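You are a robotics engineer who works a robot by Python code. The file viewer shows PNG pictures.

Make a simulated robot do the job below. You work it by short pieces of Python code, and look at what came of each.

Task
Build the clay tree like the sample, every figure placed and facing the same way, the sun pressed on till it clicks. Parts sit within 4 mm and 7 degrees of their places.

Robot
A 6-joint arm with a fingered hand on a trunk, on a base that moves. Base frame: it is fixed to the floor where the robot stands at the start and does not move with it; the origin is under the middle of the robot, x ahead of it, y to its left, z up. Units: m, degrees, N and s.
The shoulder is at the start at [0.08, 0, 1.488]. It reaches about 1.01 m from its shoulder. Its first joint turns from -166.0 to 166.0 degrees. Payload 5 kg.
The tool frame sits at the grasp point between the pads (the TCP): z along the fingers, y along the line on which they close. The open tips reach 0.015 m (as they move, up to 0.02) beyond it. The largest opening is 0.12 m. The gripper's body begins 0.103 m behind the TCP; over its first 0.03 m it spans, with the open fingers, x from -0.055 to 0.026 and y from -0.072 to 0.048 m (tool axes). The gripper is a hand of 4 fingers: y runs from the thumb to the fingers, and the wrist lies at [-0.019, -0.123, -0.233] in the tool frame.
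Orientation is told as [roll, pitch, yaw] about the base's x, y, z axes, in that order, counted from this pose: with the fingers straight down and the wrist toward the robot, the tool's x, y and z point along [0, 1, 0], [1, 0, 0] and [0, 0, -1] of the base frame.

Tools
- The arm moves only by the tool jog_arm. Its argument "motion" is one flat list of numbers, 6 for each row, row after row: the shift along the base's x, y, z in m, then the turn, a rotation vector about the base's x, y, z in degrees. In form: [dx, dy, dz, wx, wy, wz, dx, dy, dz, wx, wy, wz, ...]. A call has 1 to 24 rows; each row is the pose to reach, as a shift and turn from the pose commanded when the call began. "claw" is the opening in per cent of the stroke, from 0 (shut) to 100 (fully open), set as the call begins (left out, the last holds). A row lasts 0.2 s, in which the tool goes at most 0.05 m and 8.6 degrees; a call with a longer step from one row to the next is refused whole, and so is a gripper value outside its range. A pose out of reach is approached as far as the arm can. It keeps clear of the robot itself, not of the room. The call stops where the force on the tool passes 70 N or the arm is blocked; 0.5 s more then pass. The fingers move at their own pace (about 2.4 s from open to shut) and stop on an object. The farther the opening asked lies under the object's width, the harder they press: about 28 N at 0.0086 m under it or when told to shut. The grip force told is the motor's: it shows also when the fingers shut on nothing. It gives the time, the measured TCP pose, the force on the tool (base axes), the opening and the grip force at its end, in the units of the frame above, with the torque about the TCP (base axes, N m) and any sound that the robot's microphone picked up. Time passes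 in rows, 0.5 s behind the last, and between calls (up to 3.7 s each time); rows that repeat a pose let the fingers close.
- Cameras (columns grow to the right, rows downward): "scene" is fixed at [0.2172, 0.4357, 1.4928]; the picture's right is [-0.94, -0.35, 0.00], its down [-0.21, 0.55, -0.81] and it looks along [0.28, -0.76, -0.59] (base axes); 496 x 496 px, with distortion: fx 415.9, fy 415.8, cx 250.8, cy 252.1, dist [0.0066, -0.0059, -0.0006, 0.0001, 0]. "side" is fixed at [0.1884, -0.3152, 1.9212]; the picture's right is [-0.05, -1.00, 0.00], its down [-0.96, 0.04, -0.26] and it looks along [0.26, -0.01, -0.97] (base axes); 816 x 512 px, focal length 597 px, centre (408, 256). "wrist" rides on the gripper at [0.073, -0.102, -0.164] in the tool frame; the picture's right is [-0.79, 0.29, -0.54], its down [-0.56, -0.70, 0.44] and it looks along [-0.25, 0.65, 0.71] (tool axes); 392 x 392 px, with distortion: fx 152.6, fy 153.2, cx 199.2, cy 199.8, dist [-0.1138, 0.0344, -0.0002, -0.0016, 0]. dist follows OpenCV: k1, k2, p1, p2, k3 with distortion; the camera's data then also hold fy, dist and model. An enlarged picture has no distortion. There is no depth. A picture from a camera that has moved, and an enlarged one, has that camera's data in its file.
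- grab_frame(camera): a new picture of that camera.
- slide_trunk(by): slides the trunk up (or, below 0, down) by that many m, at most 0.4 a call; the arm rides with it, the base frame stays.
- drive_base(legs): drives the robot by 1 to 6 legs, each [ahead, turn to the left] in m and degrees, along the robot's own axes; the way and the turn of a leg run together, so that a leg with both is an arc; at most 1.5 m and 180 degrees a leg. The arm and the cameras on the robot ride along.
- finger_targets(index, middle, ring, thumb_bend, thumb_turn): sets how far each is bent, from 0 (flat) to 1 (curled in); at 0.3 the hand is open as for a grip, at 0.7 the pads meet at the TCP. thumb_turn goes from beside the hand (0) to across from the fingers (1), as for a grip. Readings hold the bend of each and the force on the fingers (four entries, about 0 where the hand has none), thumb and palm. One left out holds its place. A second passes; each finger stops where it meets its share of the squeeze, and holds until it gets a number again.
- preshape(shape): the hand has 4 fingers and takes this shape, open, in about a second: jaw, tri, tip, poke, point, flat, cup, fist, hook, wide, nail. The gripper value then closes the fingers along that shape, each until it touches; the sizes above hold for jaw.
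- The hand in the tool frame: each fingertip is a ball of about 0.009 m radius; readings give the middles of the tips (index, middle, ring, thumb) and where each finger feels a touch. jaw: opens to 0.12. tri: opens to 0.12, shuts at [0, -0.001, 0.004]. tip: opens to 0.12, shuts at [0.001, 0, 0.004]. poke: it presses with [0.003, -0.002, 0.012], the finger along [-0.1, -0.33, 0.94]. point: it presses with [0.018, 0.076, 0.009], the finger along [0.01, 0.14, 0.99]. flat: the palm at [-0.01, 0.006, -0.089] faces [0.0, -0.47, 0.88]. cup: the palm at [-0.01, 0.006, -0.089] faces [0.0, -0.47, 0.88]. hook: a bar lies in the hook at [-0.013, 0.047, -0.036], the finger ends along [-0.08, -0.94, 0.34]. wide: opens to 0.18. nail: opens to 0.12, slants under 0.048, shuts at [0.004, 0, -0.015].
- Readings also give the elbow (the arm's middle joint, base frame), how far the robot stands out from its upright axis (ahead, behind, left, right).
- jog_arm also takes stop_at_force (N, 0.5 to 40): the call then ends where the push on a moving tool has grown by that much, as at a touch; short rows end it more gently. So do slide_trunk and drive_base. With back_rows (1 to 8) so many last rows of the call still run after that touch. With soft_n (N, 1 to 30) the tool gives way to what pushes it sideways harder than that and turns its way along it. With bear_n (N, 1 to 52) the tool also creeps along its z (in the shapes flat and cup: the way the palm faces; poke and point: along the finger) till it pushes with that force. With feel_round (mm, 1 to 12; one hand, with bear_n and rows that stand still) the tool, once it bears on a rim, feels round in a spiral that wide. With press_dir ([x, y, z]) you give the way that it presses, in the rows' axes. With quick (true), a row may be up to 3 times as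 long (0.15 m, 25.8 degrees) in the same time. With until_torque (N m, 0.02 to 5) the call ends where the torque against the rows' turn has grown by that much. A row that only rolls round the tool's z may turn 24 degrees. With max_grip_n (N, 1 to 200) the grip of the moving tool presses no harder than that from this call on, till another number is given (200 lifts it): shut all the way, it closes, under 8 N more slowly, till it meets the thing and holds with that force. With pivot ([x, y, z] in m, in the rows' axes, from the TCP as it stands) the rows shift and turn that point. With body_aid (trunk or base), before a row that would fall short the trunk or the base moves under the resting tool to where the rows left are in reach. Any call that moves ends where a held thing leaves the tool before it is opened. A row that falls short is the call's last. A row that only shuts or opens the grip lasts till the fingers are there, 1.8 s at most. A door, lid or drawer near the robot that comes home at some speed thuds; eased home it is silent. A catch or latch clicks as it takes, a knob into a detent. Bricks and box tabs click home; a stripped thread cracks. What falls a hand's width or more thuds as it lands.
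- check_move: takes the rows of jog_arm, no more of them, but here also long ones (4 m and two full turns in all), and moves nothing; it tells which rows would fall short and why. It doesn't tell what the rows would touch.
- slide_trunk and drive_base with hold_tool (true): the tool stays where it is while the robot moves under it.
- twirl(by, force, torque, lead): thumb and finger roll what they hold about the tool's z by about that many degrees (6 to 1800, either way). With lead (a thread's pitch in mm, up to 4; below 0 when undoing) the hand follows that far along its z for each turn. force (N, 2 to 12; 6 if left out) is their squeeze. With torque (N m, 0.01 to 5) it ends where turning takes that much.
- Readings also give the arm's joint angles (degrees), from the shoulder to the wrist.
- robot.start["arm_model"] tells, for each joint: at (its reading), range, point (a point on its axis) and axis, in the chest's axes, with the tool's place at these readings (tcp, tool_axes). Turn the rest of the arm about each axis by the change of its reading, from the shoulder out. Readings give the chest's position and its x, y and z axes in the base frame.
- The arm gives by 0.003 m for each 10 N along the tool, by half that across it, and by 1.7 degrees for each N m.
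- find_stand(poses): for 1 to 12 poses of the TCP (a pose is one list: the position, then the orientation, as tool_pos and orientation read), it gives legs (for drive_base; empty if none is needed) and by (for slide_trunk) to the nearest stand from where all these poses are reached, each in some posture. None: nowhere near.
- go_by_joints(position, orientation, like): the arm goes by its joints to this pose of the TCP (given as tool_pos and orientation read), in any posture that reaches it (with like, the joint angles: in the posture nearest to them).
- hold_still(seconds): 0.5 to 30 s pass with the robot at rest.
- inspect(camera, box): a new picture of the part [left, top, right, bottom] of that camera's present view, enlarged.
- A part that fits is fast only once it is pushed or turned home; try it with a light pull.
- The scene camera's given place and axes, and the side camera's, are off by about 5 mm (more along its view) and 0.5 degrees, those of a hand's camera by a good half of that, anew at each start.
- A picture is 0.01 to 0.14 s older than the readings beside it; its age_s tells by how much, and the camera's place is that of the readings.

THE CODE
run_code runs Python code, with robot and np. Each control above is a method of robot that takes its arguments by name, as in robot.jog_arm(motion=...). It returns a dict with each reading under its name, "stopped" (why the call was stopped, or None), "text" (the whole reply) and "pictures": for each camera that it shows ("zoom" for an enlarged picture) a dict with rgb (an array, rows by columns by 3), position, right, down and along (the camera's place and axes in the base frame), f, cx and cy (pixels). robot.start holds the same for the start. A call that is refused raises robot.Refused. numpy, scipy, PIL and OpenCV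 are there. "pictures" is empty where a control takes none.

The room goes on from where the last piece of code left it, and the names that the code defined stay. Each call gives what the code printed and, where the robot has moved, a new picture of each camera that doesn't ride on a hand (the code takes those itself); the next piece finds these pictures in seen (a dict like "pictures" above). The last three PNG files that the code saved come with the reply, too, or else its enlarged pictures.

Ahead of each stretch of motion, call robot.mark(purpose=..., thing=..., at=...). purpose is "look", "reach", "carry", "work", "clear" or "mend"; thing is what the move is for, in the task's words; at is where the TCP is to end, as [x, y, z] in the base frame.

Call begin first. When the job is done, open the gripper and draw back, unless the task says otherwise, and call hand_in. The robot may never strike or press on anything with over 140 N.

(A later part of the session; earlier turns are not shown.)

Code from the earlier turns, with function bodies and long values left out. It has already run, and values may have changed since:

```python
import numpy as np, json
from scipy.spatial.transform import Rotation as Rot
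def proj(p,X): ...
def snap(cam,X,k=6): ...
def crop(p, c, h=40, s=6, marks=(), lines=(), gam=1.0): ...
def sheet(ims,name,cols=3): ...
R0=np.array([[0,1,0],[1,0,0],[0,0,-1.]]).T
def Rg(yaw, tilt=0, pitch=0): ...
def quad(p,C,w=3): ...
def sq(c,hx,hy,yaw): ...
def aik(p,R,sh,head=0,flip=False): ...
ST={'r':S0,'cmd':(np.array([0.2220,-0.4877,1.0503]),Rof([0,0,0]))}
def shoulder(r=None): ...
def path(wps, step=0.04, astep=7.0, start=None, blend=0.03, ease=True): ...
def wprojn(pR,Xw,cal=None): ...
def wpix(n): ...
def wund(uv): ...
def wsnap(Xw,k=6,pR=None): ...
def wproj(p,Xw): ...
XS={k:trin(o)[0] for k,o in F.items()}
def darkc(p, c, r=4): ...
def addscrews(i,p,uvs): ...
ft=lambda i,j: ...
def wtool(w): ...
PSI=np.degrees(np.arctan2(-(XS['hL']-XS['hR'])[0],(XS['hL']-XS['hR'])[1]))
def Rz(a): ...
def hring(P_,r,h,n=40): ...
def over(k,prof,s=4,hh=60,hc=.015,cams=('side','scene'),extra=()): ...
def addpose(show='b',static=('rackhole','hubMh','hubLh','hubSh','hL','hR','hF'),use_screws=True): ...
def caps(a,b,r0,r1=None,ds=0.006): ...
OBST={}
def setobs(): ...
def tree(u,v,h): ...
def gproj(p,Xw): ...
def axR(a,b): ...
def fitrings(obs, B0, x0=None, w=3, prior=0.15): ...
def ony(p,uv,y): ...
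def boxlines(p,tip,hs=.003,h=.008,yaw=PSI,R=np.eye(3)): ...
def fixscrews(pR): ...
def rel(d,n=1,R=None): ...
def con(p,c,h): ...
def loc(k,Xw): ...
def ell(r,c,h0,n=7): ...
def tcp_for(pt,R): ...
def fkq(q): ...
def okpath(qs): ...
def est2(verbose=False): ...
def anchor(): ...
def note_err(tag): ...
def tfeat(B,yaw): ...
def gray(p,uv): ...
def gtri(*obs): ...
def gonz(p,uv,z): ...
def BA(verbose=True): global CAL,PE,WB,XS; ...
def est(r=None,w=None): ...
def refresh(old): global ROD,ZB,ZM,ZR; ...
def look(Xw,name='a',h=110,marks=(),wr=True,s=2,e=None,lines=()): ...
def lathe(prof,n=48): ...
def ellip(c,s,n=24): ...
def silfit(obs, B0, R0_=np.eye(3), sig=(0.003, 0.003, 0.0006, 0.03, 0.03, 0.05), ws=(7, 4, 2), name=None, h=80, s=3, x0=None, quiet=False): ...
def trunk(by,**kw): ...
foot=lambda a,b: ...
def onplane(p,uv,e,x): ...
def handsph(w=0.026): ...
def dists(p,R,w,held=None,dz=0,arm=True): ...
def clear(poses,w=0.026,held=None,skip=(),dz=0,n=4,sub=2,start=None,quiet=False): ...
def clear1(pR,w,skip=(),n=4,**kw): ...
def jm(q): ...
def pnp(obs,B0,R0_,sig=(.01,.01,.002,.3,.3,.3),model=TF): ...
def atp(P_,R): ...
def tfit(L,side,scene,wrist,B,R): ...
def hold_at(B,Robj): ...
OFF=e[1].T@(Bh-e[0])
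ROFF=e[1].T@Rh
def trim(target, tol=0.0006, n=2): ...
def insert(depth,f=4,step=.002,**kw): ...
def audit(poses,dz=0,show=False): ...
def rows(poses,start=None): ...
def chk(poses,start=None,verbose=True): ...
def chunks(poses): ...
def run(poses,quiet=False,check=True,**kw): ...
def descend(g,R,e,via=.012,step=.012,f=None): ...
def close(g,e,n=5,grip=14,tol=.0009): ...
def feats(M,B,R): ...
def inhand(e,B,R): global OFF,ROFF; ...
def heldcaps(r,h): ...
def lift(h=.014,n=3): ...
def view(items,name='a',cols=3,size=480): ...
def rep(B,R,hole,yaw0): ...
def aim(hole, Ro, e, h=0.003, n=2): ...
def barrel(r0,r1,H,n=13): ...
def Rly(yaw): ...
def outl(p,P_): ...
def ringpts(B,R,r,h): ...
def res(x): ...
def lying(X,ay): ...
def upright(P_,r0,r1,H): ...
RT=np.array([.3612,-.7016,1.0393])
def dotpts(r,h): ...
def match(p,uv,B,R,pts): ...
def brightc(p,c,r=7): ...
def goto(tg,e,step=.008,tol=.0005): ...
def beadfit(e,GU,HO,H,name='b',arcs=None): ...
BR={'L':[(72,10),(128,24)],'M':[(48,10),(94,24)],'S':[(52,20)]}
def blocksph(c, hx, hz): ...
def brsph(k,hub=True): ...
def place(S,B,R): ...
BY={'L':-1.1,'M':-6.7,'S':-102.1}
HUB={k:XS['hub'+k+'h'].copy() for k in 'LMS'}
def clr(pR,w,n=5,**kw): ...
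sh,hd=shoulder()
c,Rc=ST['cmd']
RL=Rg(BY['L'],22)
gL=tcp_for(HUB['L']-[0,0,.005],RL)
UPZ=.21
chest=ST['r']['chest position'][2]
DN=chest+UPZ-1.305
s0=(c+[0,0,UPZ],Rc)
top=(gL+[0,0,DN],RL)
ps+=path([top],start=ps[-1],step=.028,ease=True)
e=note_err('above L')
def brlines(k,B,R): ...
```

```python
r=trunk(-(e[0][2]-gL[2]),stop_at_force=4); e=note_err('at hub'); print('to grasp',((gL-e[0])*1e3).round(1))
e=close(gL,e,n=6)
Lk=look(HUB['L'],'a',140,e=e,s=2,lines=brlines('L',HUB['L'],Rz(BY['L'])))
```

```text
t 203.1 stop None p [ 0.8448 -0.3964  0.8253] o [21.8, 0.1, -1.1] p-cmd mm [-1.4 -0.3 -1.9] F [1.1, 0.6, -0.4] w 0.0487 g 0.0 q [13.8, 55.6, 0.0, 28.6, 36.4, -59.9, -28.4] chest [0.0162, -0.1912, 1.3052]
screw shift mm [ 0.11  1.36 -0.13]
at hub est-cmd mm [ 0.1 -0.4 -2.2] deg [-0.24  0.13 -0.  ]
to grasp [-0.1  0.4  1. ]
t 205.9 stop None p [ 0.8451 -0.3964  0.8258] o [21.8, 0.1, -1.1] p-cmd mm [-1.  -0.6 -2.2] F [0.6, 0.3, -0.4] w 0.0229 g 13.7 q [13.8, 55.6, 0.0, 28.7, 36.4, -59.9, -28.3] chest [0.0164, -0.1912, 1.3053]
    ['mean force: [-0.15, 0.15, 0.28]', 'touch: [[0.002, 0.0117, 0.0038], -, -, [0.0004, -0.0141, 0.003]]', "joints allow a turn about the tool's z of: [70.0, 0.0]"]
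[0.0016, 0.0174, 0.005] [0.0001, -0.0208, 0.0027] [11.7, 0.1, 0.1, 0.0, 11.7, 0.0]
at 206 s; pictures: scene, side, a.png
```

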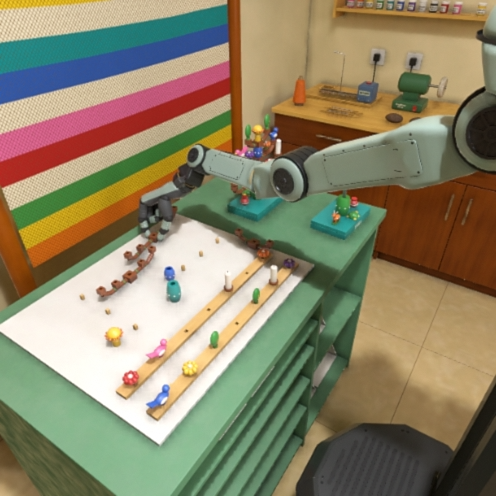

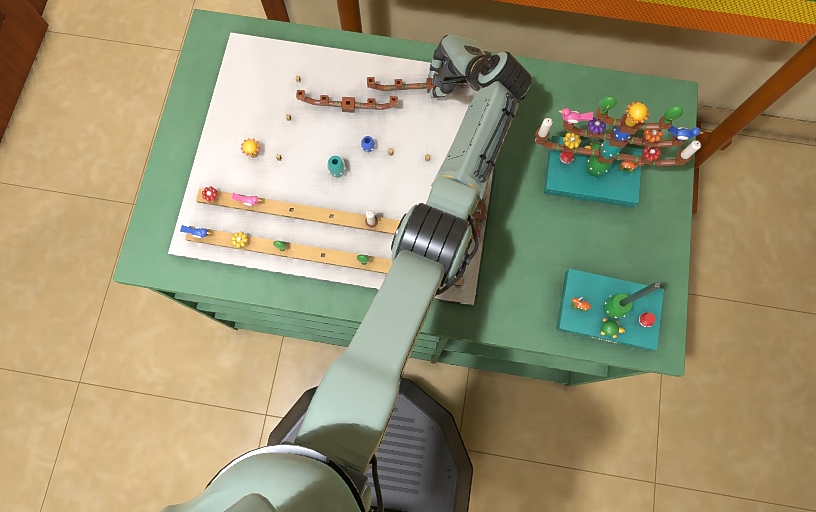

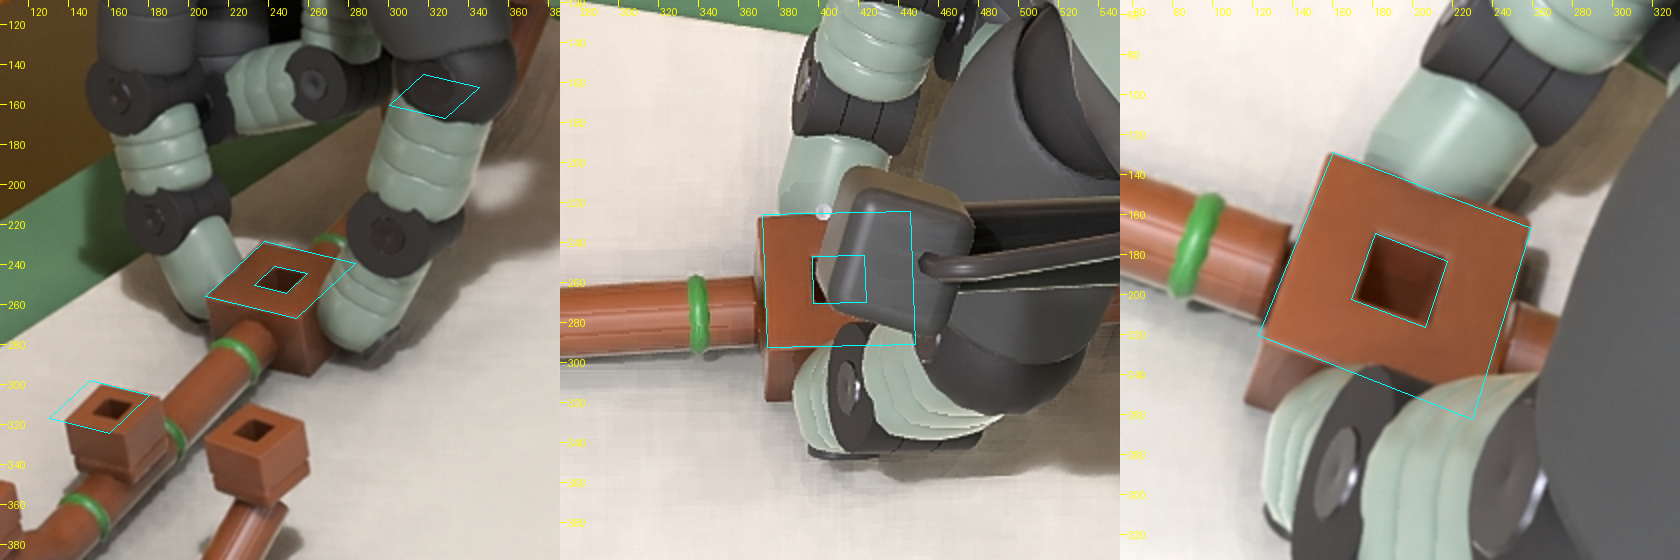

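```python
inhand(e,HUB['L'],Rz(BY['L']+2.5)); del OBST['L']
robot.mark(purpose='carry',thing='long branch',at=list(map(float,tree(0,0,.075))))
trunk(.02); e=est2()
B0=e[0]+e[1]@OFF; Ro=e[1]@ROFF
def brlook(k,B,R,e,name='a',h=70,s=3):
    pts=[(0,0,0)]+[(0,sg*u,hh) for u,hh in BR[k] for sg in(1,-1)]; out=[]; ims=[]
    for cam in('side','scene'):
        for q in pts:
            X=B+R@np.array(q)*1e-3; p=snap(cam,X); out.append((cam,q,p))
            hs=.0045 if q==(0,0,0) else .0035; ho=.01275 if q==(0,0,0) else .008
            ls=[proj(p,X+np.r_[sq([0,0,0],a,a,0),sq([0,0,0],a,a,0)[:1]]@R.T) for a in(hs,ho)]
            ims.append(crop(p,proj(p,X),h,s,lines=ls).resize((320,320)))
    sheet(ims,name,len(pts)); return out
O=brlook('L',B0,Ro,e)
```

```text
t 206.9 stop None p [ 0.8451 -0.3974  0.8452] o [21.8, 0.1, -1.1] p-cmd mm [-1.6 -0.9 -0.4] F [0.5, 0.1, -0.6] w 0.0229 g 14.0 q [13.7, 55.0, 0.0, 30.2, 36.0, -60.6, -27.7] chest [0.0169, -0.1914, 1.3252]
    ['touch: [[0.0023, 0.0118, 0.0038], -, -, [-0.0003, -0.0149, 0.0026]]']
at 207 s; pictures: scene, side, a.png
```

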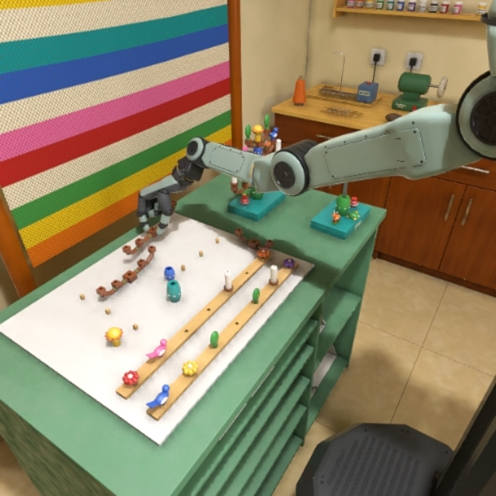

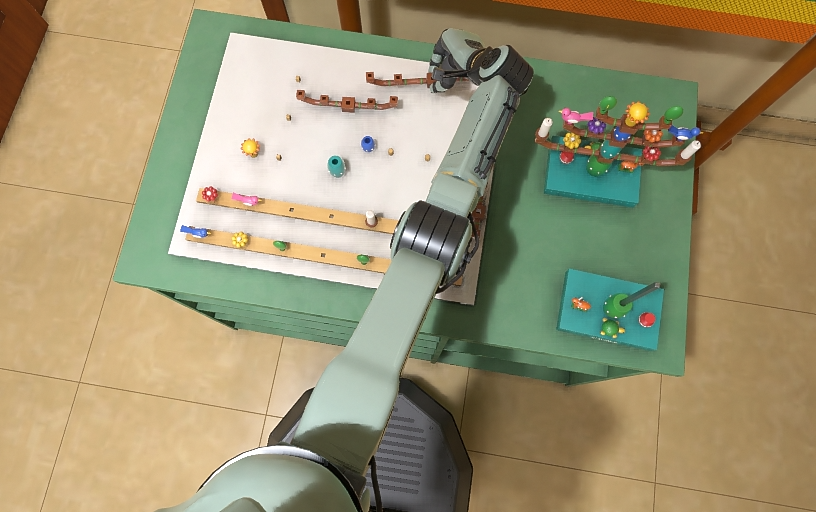

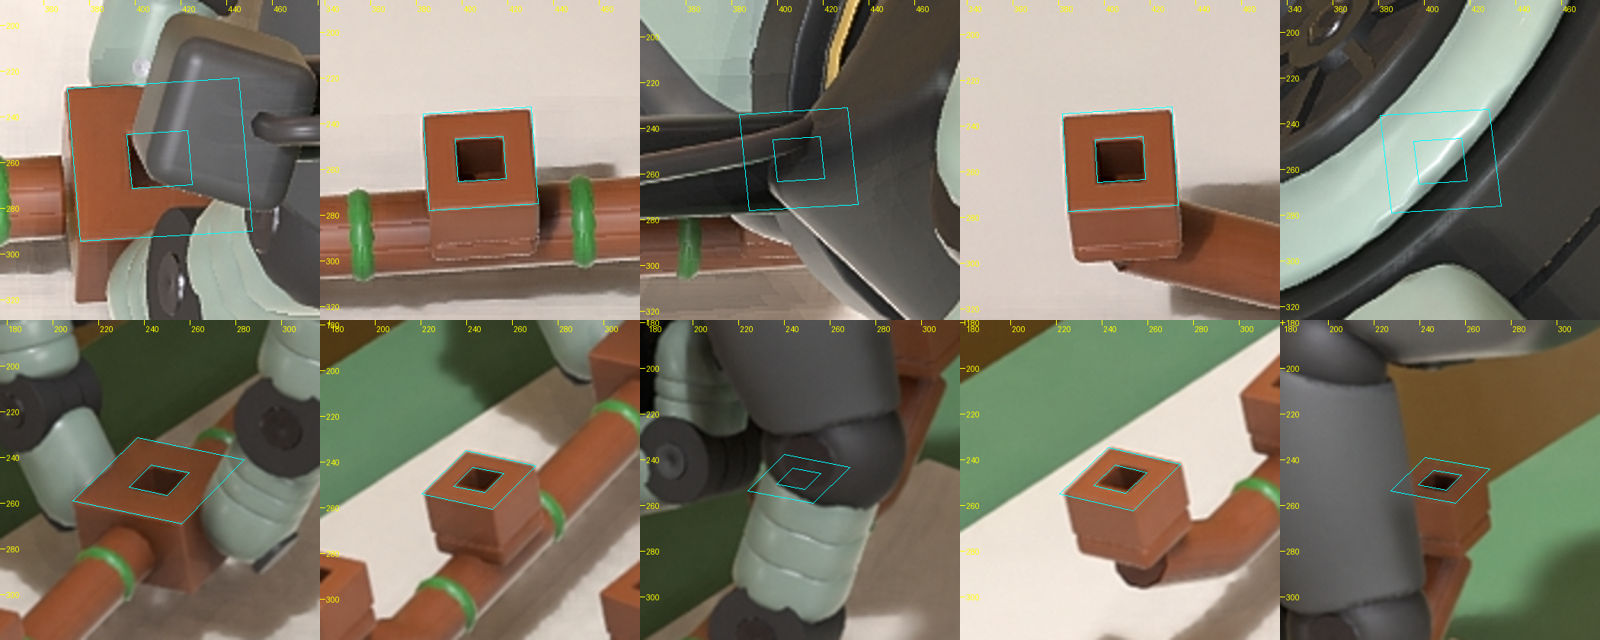

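```python
trunk(.21); c,Rc=ST['cmd']
held=place(brsph('L'),OFF,ROFF)
tg=hold_at(RT+[0,0,.018+.012],Rz(PSI)); print(Rot.from_matrix(tg[1]@R0.T).as_euler('xyz',degrees=True))
ps=path([(c+[-.09,.015,.015],Rc)],step=.03,ease=True)[:-1]
ps+=path([(np.array([.54,-.40,1.095]),Rg(-10,22)),(tg[0]+[.015,.04,.025],tg[1])],start=ps[-1],step=.04,ease=False)
ps+=path([(tg[0]+[0,0,.012],tg[1]),tg],start=ps[-1],step=.016,blend=.01,ease=False)
clear(ps,.026,held=held,n=4); audit(ps)
run(ps); e=note_err('L over rod')
B0=e[0]+e[1]@OFF; Ro=e[1]@ROFF; O=brlook('L',B0,Ro,e)
Lk=look(B0-[0,0,.01],'b',140,e=e,s=2,lines=brlines('L',B0,Ro),marks=[RT])
```

```text
t 209.9 stop None p [ 0.847  -0.3974  1.0548] o [21.8, 0.1, -1.1] p-cmd mm [ 0.3 -0.9 -0.8] F [-1.2, -1.2, 0.0] w 0.0217 g 13.5 q [13.8, 55.4, 0.0, 29.3, 36.2, -60.3, -28.0] chest [0.0163, -0.1908, 1.5351]
    ['touch: [[0.0023, 0.0111, 0.0046], -, -, [0.0001, -0.014, 0.0028]]']
[ 21.7684   0.0973 -17.6654]
clearance [('held-rod', 10, 21), ('ttip-rod', 20, 21), ('itip-rod', 20, 21), ('index-rod', 41, 21)]
rows 22 margin 9.4 at 16 qmin [  14.   11.   38.   33. -106.  -41.] qmax [ 67.  51. 113.  44. -64. -11.] maxstep 12.0
t 214.7 stop None p [ 0.3622 -0.7025  1.0671] o [21.8, 0.3, -17.7] p-cmd mm [ 0.4  1.8 -0.7] F [0.0, 0.3, -0.7] w 0.0218 g 14.0 q [66.8, 30.3, 0.0, 78.9, 42.9, -102.0, -40.8] chest [0.016, -0.1907, 1.5351]
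    ['touch: [[0.0021, 0.0126, 0.005], -, -, [0.0011, -0.0127, 0.0027]]', "joints allow a turn about the tool's z of: [100.0, -60.0]"]
screw shift mm [0.94 0.01 0.17]
L over rod est-cmd mm [0.4 0.2 0.2] deg [ 0.07  0.2  -0.06]
at 215 s; pictures: scene, side, a.png, b.png
```

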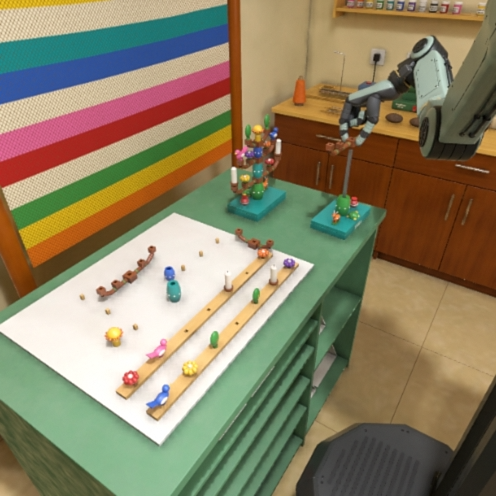

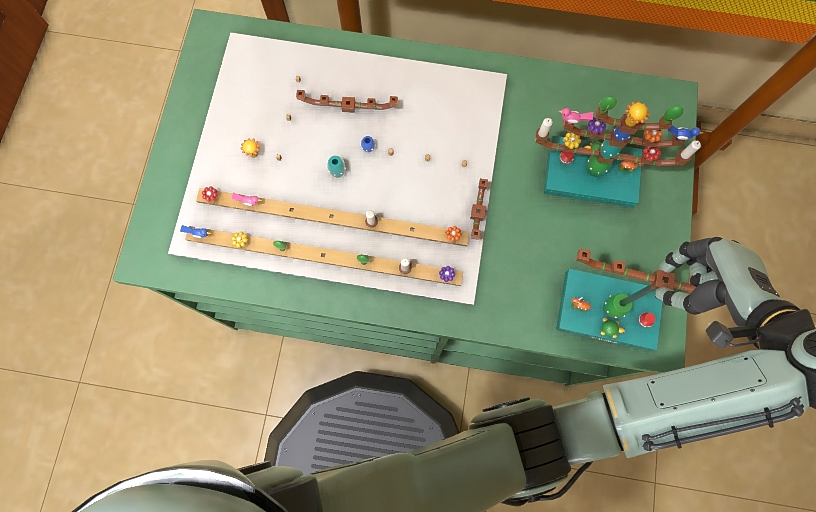

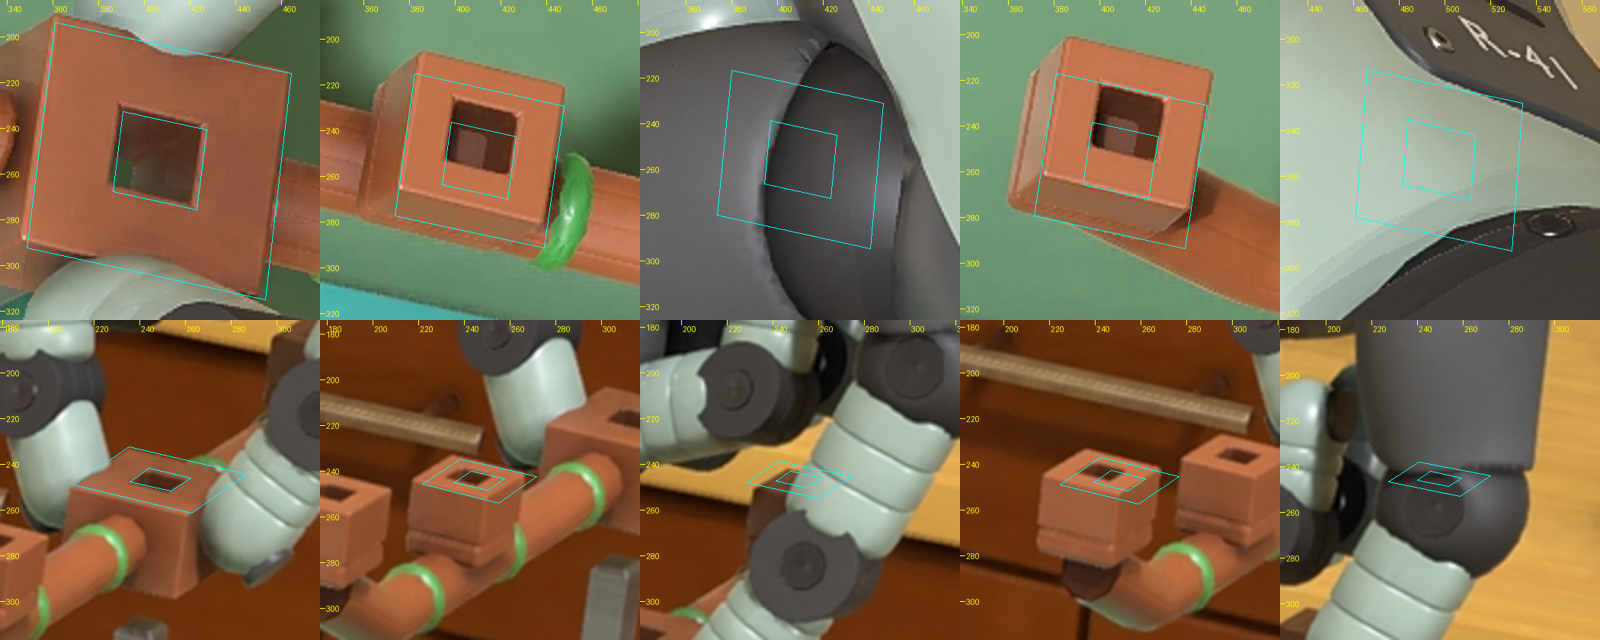

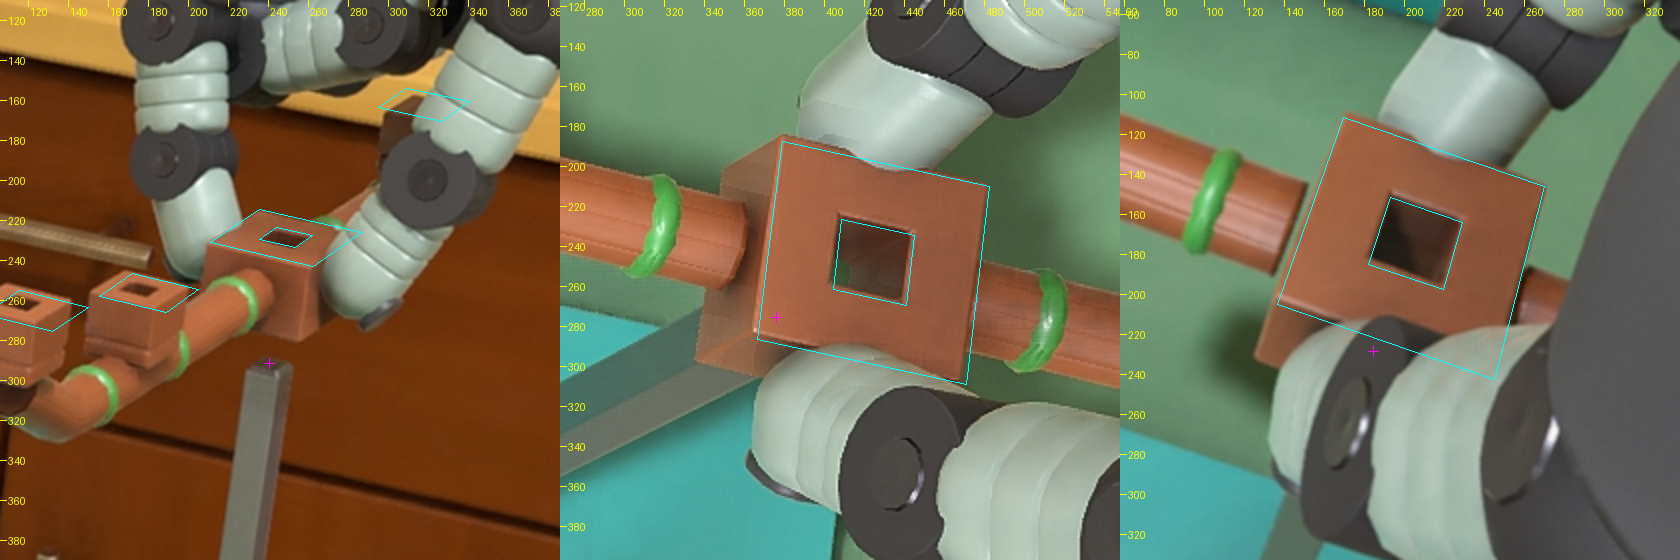

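```python
def sqm(c,a): return sq(np.array(c)*1e-3,a*1e-3,a*1e-3,0)
def brfit(k,B0,R0_,e,which=(1,),x0=None,ws=(6,3,2),name='b',sig=(.002,.002,.002,.03,.03,.03),hub=True):
    obs=[]
    pts=([((0,0,0),4.5)] if hub else [])+[((0,sg*u,hh),3.5) for u,hh in BR[k] for sg in which]
    for q,a in pts:
        X=B0+R0_@np.array(q)*1e-3
        for cam in('side','scene')+(('wrist',) if q==(0,0,0) else ()):
            p=wsnap(X,6,e) if cam=='wrist' else snap(cam,X); obs.append((p,sqm(q,a),[(0,360)]))
            if cam=='side' and a<4: obs.append((p,sqm(q,8),[(-120,20)]))
    B,R=silfit(obs,B0,R0_,sig=sig,ws=ws,name=name,h=55,s=4,x0=x0)
    eu=Rot.from_matrix(Rz(-PSI)@R).as_euler('xyz',degrees=True)
    print('hub bottom - rod mm',((B+R@[0,0,-.018]-RT)*1e3).round(2),'rot (about v,u,z)',eu.round(2)); return B,R
B,R=brfit('L',B0+[.0004,0,0],Rz(-1.6)@Ro,e)
```

```text
shift mm [ 0.36  0.2  -0.44] rot [0.8 0.8 0.3] res [-0.1, 0.4, 0.4, 0.0, 0.1, 0.3, 0.0, 0.1, 0.1]
hub bottom - rod mm [ 0.87  0.7  11.77] rot (about v,u,z) [ 0.57  1.2  -1.34]
at 215 s; pictures: b.png
```

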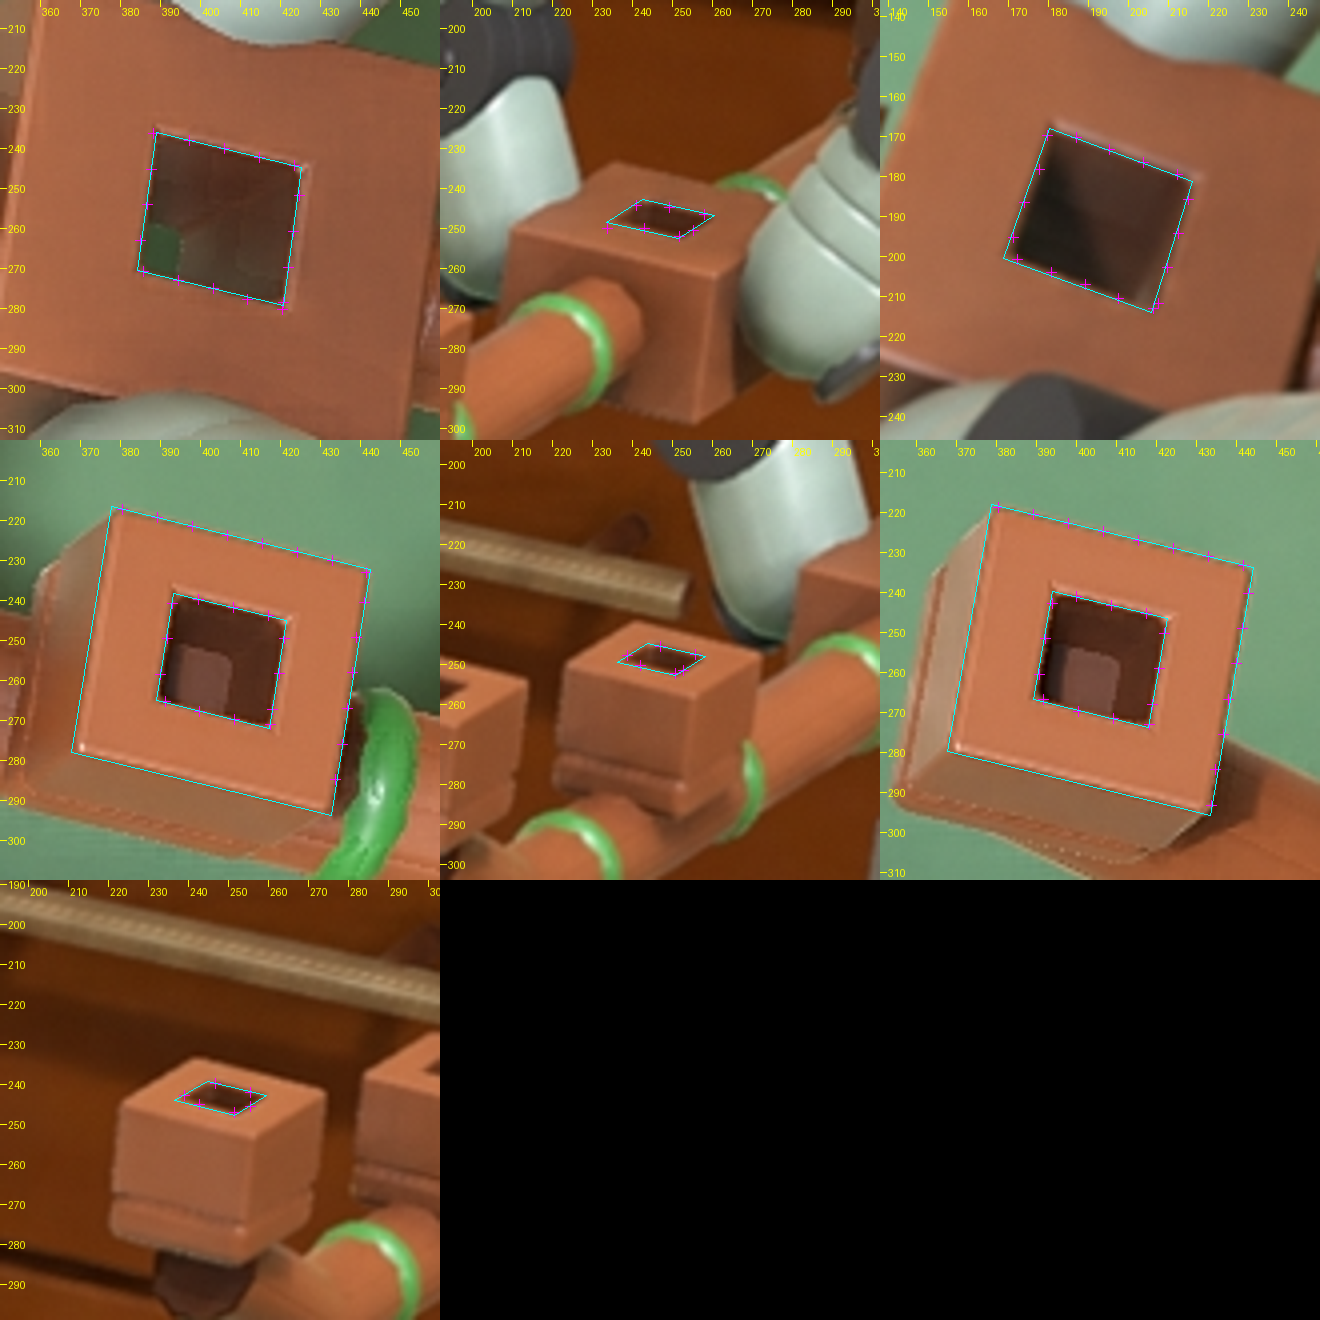

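```python
inhand(e,B,R)
e=goto(hold_at(RT+[0,0,.018+.0025],Rz(PSI)),e,tol=.0015)
B,R=brfit('L',e[0]+e[1]@OFF,e[1]@ROFF,e,ws=(4,2))
```

```text
aim err mm [ 0.6 -0.8 -0.5] deg [-0.3  0.1 -0.2]
shift mm [-0.09  0.14  0.44] rot [-0.1  0.1 -0.1] res [-0.0, 1.3, 0.3, 0.0, 0.1, 0.4, -0.1, 0.1, 0.4]
hub bottom - rod mm [ 0.48 -0.74  2.38] rot (about v,u,z) [-0.36  0.04 -0.31]
at 215 s; pictures: scene, side, b.png
```

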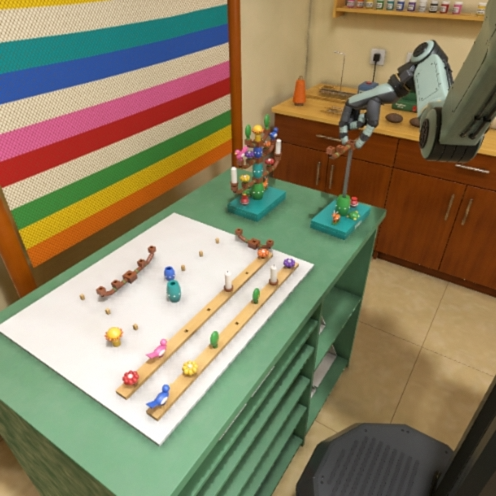

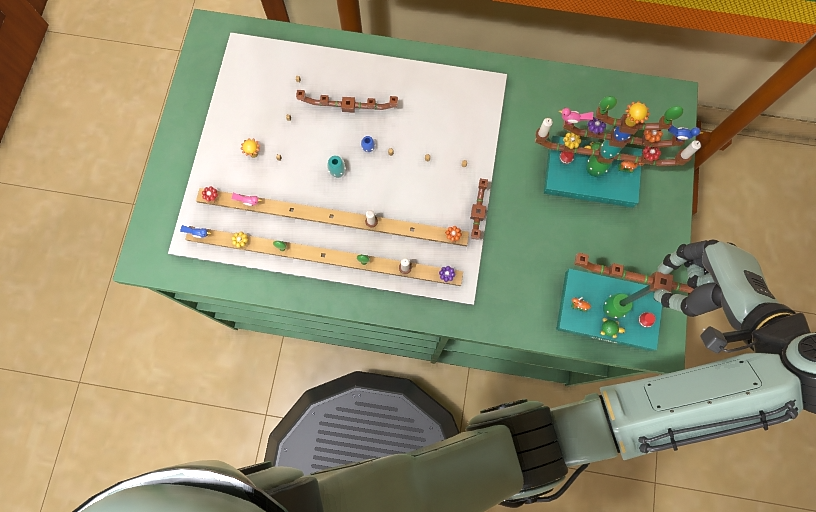

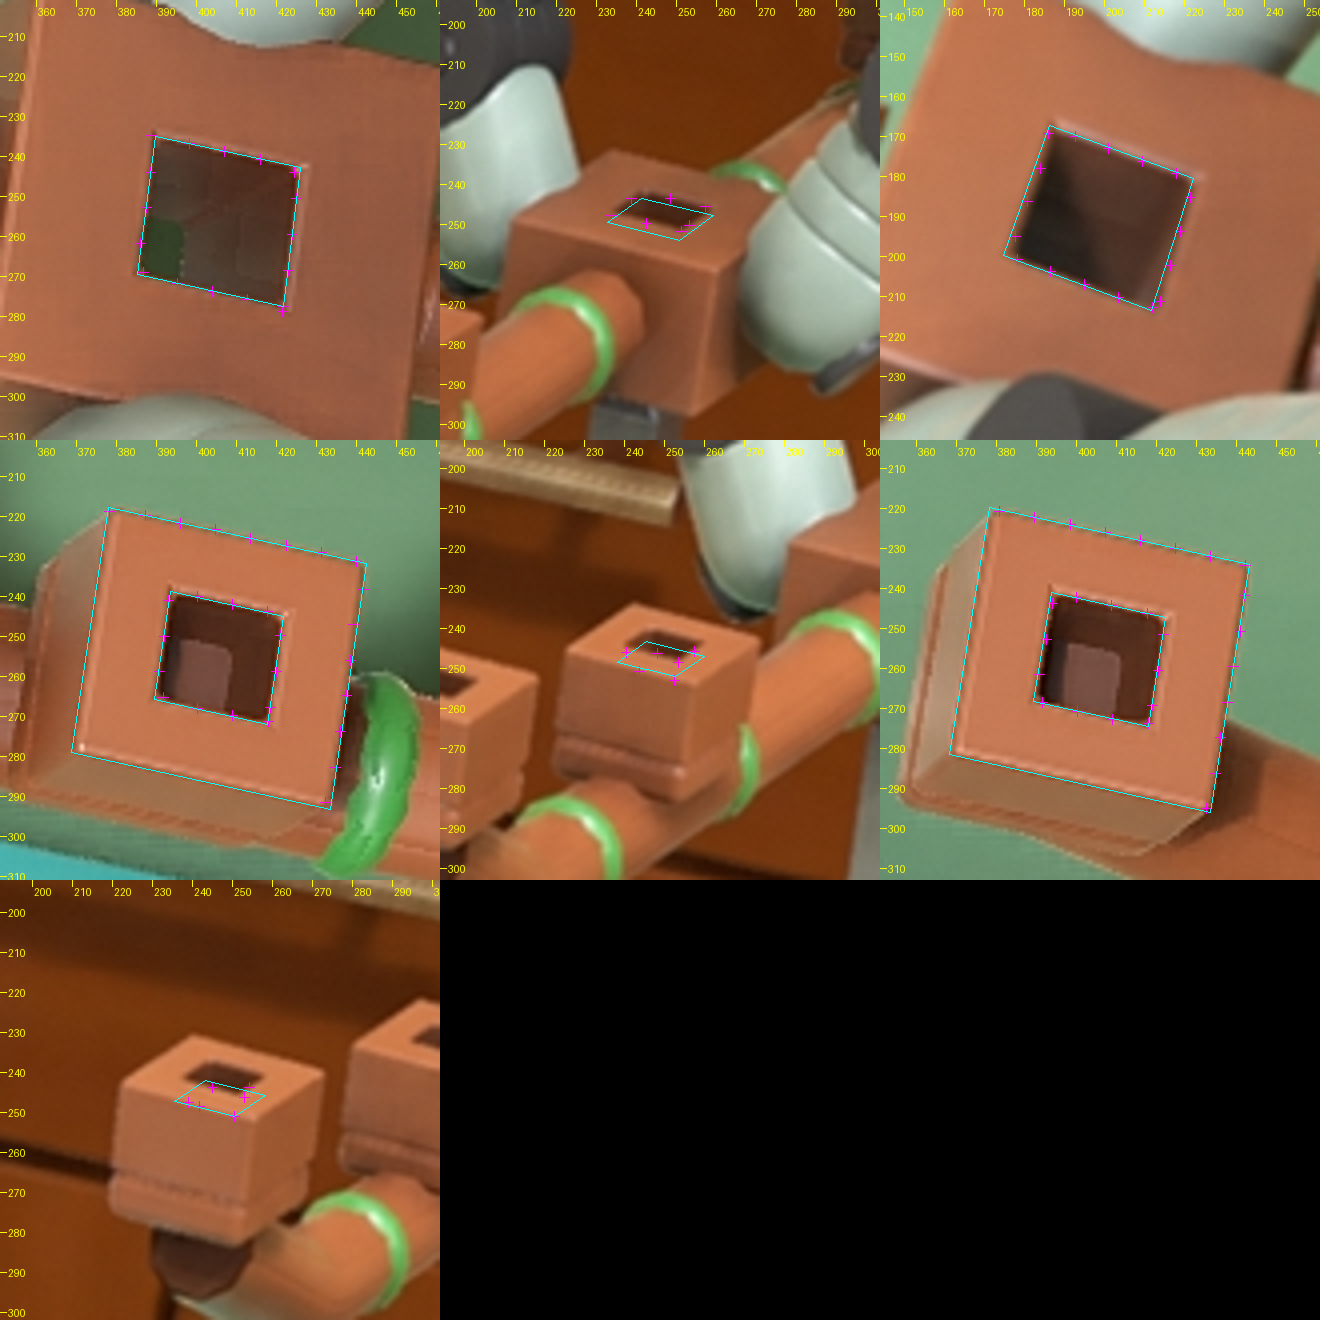

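```python
from scipy import ndimage as ndi
def darkblob(p,c,win=14,frac=.5):
    a=p['rgb'].astype(float)[...,0]; c=np.array(c,float); l,t=int(c[0])-win,int(c[1])-win
    s=a[t:t+2*win,l:l+2*win]; yy,xx=np.mgrid[:2*win,:2*win]
    g=ndi.gaussian_filter(s,1.2)+0.25*((xx+l-c[0])**2+(yy+t-c[1])**2); i=np.unravel_index(np.argmin(g),g.shape)
    lo=ndi.gaussian_filter(s,1)[i]; hi=np.percentile(s,70); th=lo+frac*(hi-lo)
    lab,_=ndi.label(s<th); m=ndi.binary_dilation(lab==lab[i],iterations=1); w=np.clip((hi-s)/(hi-lo)*1.6-.3,0,1)*m
    return np.array([(w*(xx+l+.5)).sum(),(w*(yy+t+.5)).sum()])/w.sum()
def holeobs(X,a,R,cam,e=None):
    p=wsnap(X,6,e) if cam=='wrist' else snap(cam,X); u0=gproj(p,X)
    if cam=='scene': return p,darkblob(p,u0),None
    C=gproj(p,X+sq([0,0,0],a,a,0)@R.T); r=np.ptp(C,axis=0).max()
    u=darkblob(p,u0,win=int(r*.9),frac=.65); C,m=quad(p,C+(u-u0 if np.linalg.norm(u-u0)>3 else 0),4); return p,m,C
def brfit(k,B0,R0_,e,which=(1,),name='b',sig=(.002,.002,.002,.03,.03,.03),hub=True,skip=()):
    obs=[];ims=[]
    pts=([((0,0,0),4.5)] if hub else [])+[((0,sg*u,hh),3.5) for u,hh in BR[k] for sg in which]
    for q,a in pts:
        X=B0+R0_@np.array(q)*1e-3
        for cam in('side','scene')+(('wrist',) if q==(0,0,0) else ()):
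            if (cam,q[1]) in skip: continue
            p,m,C=holeobs(X,a*1e-3,R0_,cam,e); obs.append((p,q,m)); ims.append(crop(p,m,40,3,marks=[m],lines=[] if C is None else [np.r_[C,C[:1]]]))
    sheet(ims,name,7); B,R=pnp(obs,B0,R0_,sig)
    eu=Rot.from_matrix(Rz(-PSI)@R).as_euler('xyz',degrees=True)
    print('hub bottom - rod mm',((B+R@[0,0,-.018]-RT)*1e3).round(2),'rot (about v,u,z)',eu.round(2)); return B,R
B,R=brfit('L',e[0]+e[1]@OFF,e[1]@ROFF,e)
```

```text
res [ 0.   0.2  0.   0.1 -1.5 -1.2  0.3  0.   0.2  0.3  0.4 -0.3  0.5  0.7]
hub bottom - rod mm [ 0.27 -0.    3.64] rot (about v,u,z) [ 0.09 -0.08 -0.26]
at 215 s; pictures: b.png
```

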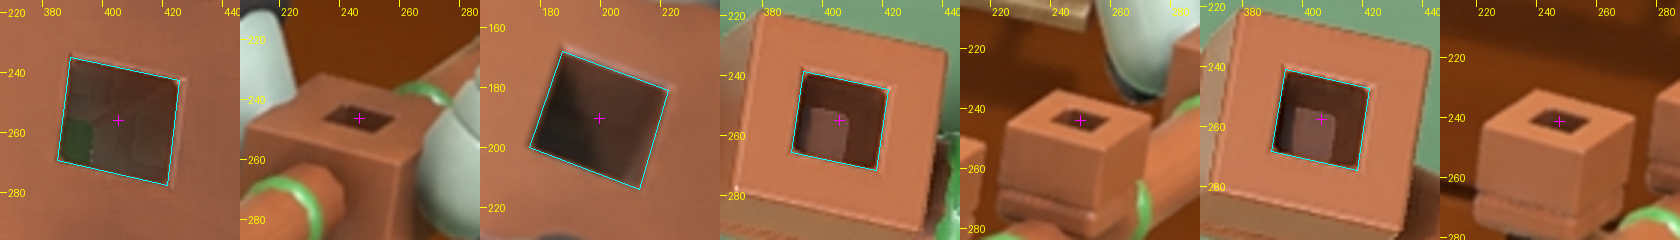

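```python
inhand(e,B,R)
r=trunk(-.026,stop_at_force=2.5); e=est2(); print('hub bottom-rod',((e[0]+e[1]@OFF-RT-[0,0,.018])*1e3).round(1))
B,R=brfit('L',e[0]+e[1]@OFF,e[1]@ROFF,e,hub=False)
Lk=look(e[0]+e[1]@OFF,'a',140,e=e,s=2)
```

```text
t 216.7 stop the force on the tool changed by as much as was asked; the commanded pose is now the measured one p [ 0.3605 -0.706   1.0532] o [21.0, -0.9, -16.6] p-cmd mm [-0.6 -1.5 20.4] F [-0.2, -0.3, -0.9] w 0.0218 g 13.7 q [67.1, 29.8, 0.0, 77.7, 43.4, -100.5, -43.8] chest [0.0169, -0.1908, 1.5313]
    ['touch: [[0.0019, 0.0134, 0.0047], -, -, [0.0013, -0.0132, 0.0034]]']
hub bottom-rod [-0.3 -0.2 -0.5]
res [ 0.3  0.3 -0.5 -0.4 -0.3  0.3 -0.6 -0.2]
hub bottom - rod mm [-0.05 -0.7  -2.14] rot (about v,u,z) [ 2.46  0.28 -0.87]
at 217 s; pictures: scene, side, b.png, a.png
```

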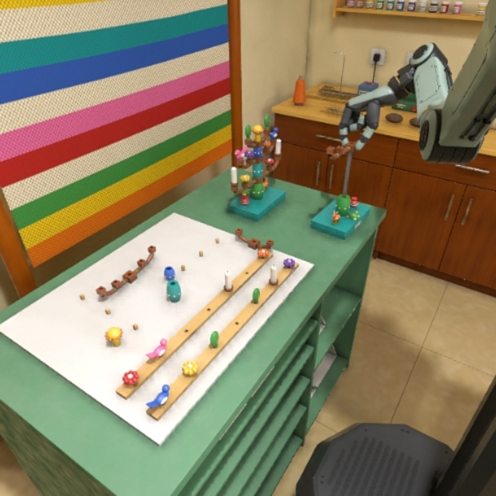

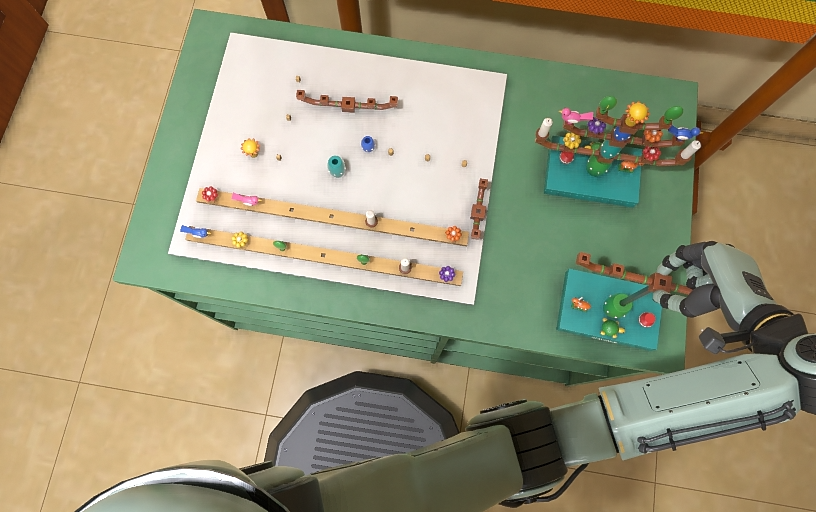

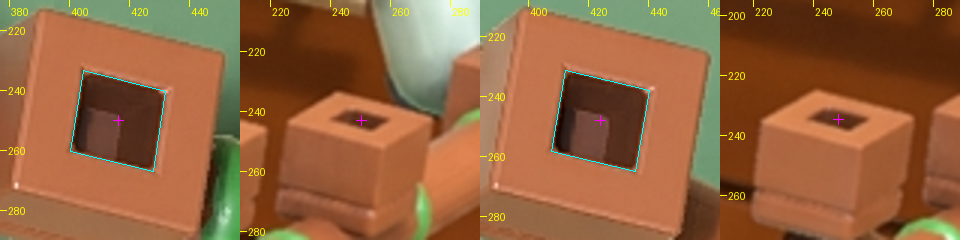

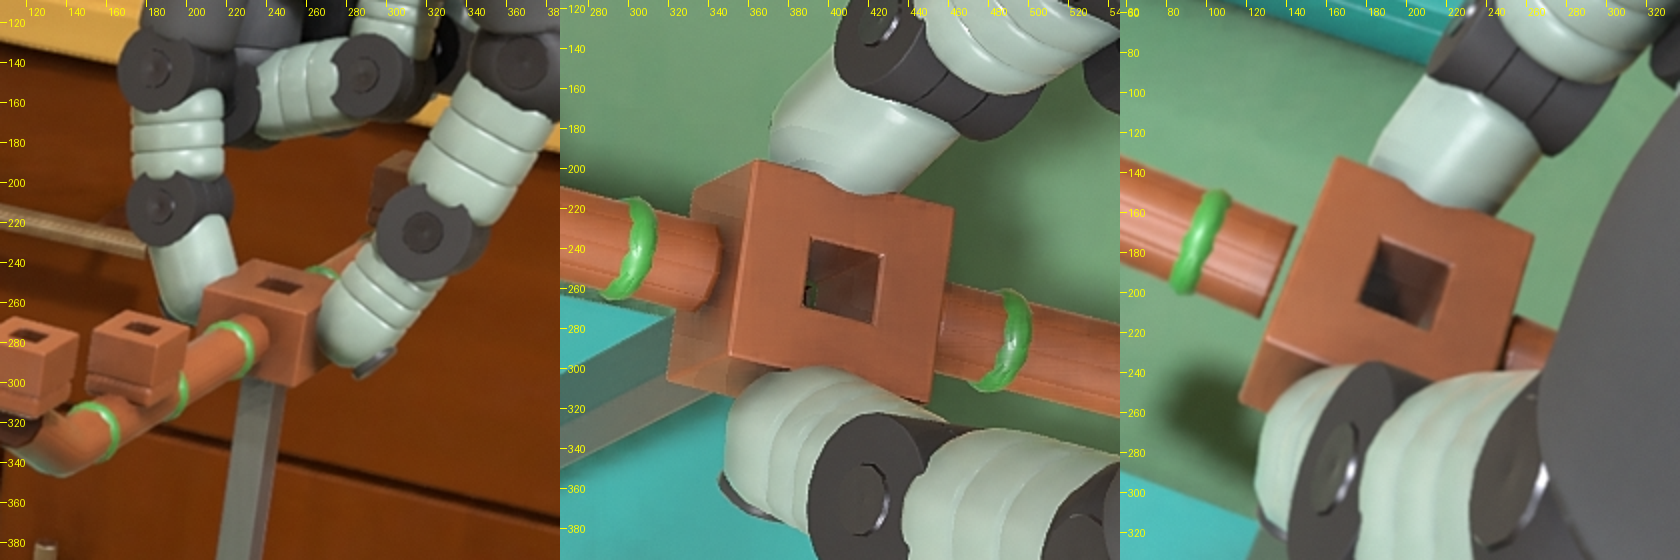

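```python
B,R=brfit('L',B,R,e,sig=(.003,.003,.003,.05,.03,.03))
def rodlines(p,z0=.15):
    a=sq(RT-[0,0,.0015],.004,.004,PSI); return [gproj(p,np.r_[a,a[:1]])]+[gproj(p,np.array([q,q-[0,0,z0]])) for q in a]
def hublines(p,B,R):
    o=[]
    for a in(.01275,.0045):
        for z in(0,-.018): q=B+sq([0,0,z],a,a,0)@R.T; o.append(gproj(p,np.r_[q,q[:1]]))
    return o
view([(Lk[c],gproj(Lk[c],RT),55,dict(lines=rodlines(Lk[c])+hublines(Lk[c],B,R))) for c in('scene','side')]+[(Lk[c],gproj(Lk[c],RT),55) for c in('scene','side')],'a',2,660)
```

```text
res [ 0.3  0.  -0.7  0.1  0.7  1.1 -0.3  0.3 -0.6 -0.4 -0.5  0.2 -0.4 -0.6]
hub bottom - rod mm [ 0.07 -0.44 -2.32] rot (about v,u,z) [ 2.67  0.33 -0.79]
tile 0 x0,y0 186 230 scale 6
tile 1 x0,y0 321 215 scale 6
tile 2 x0,y0 186 230 scale 6
tile 3 x0,y0 321 215 scale 6
at 217 s; pictures: b.png, a.png
```

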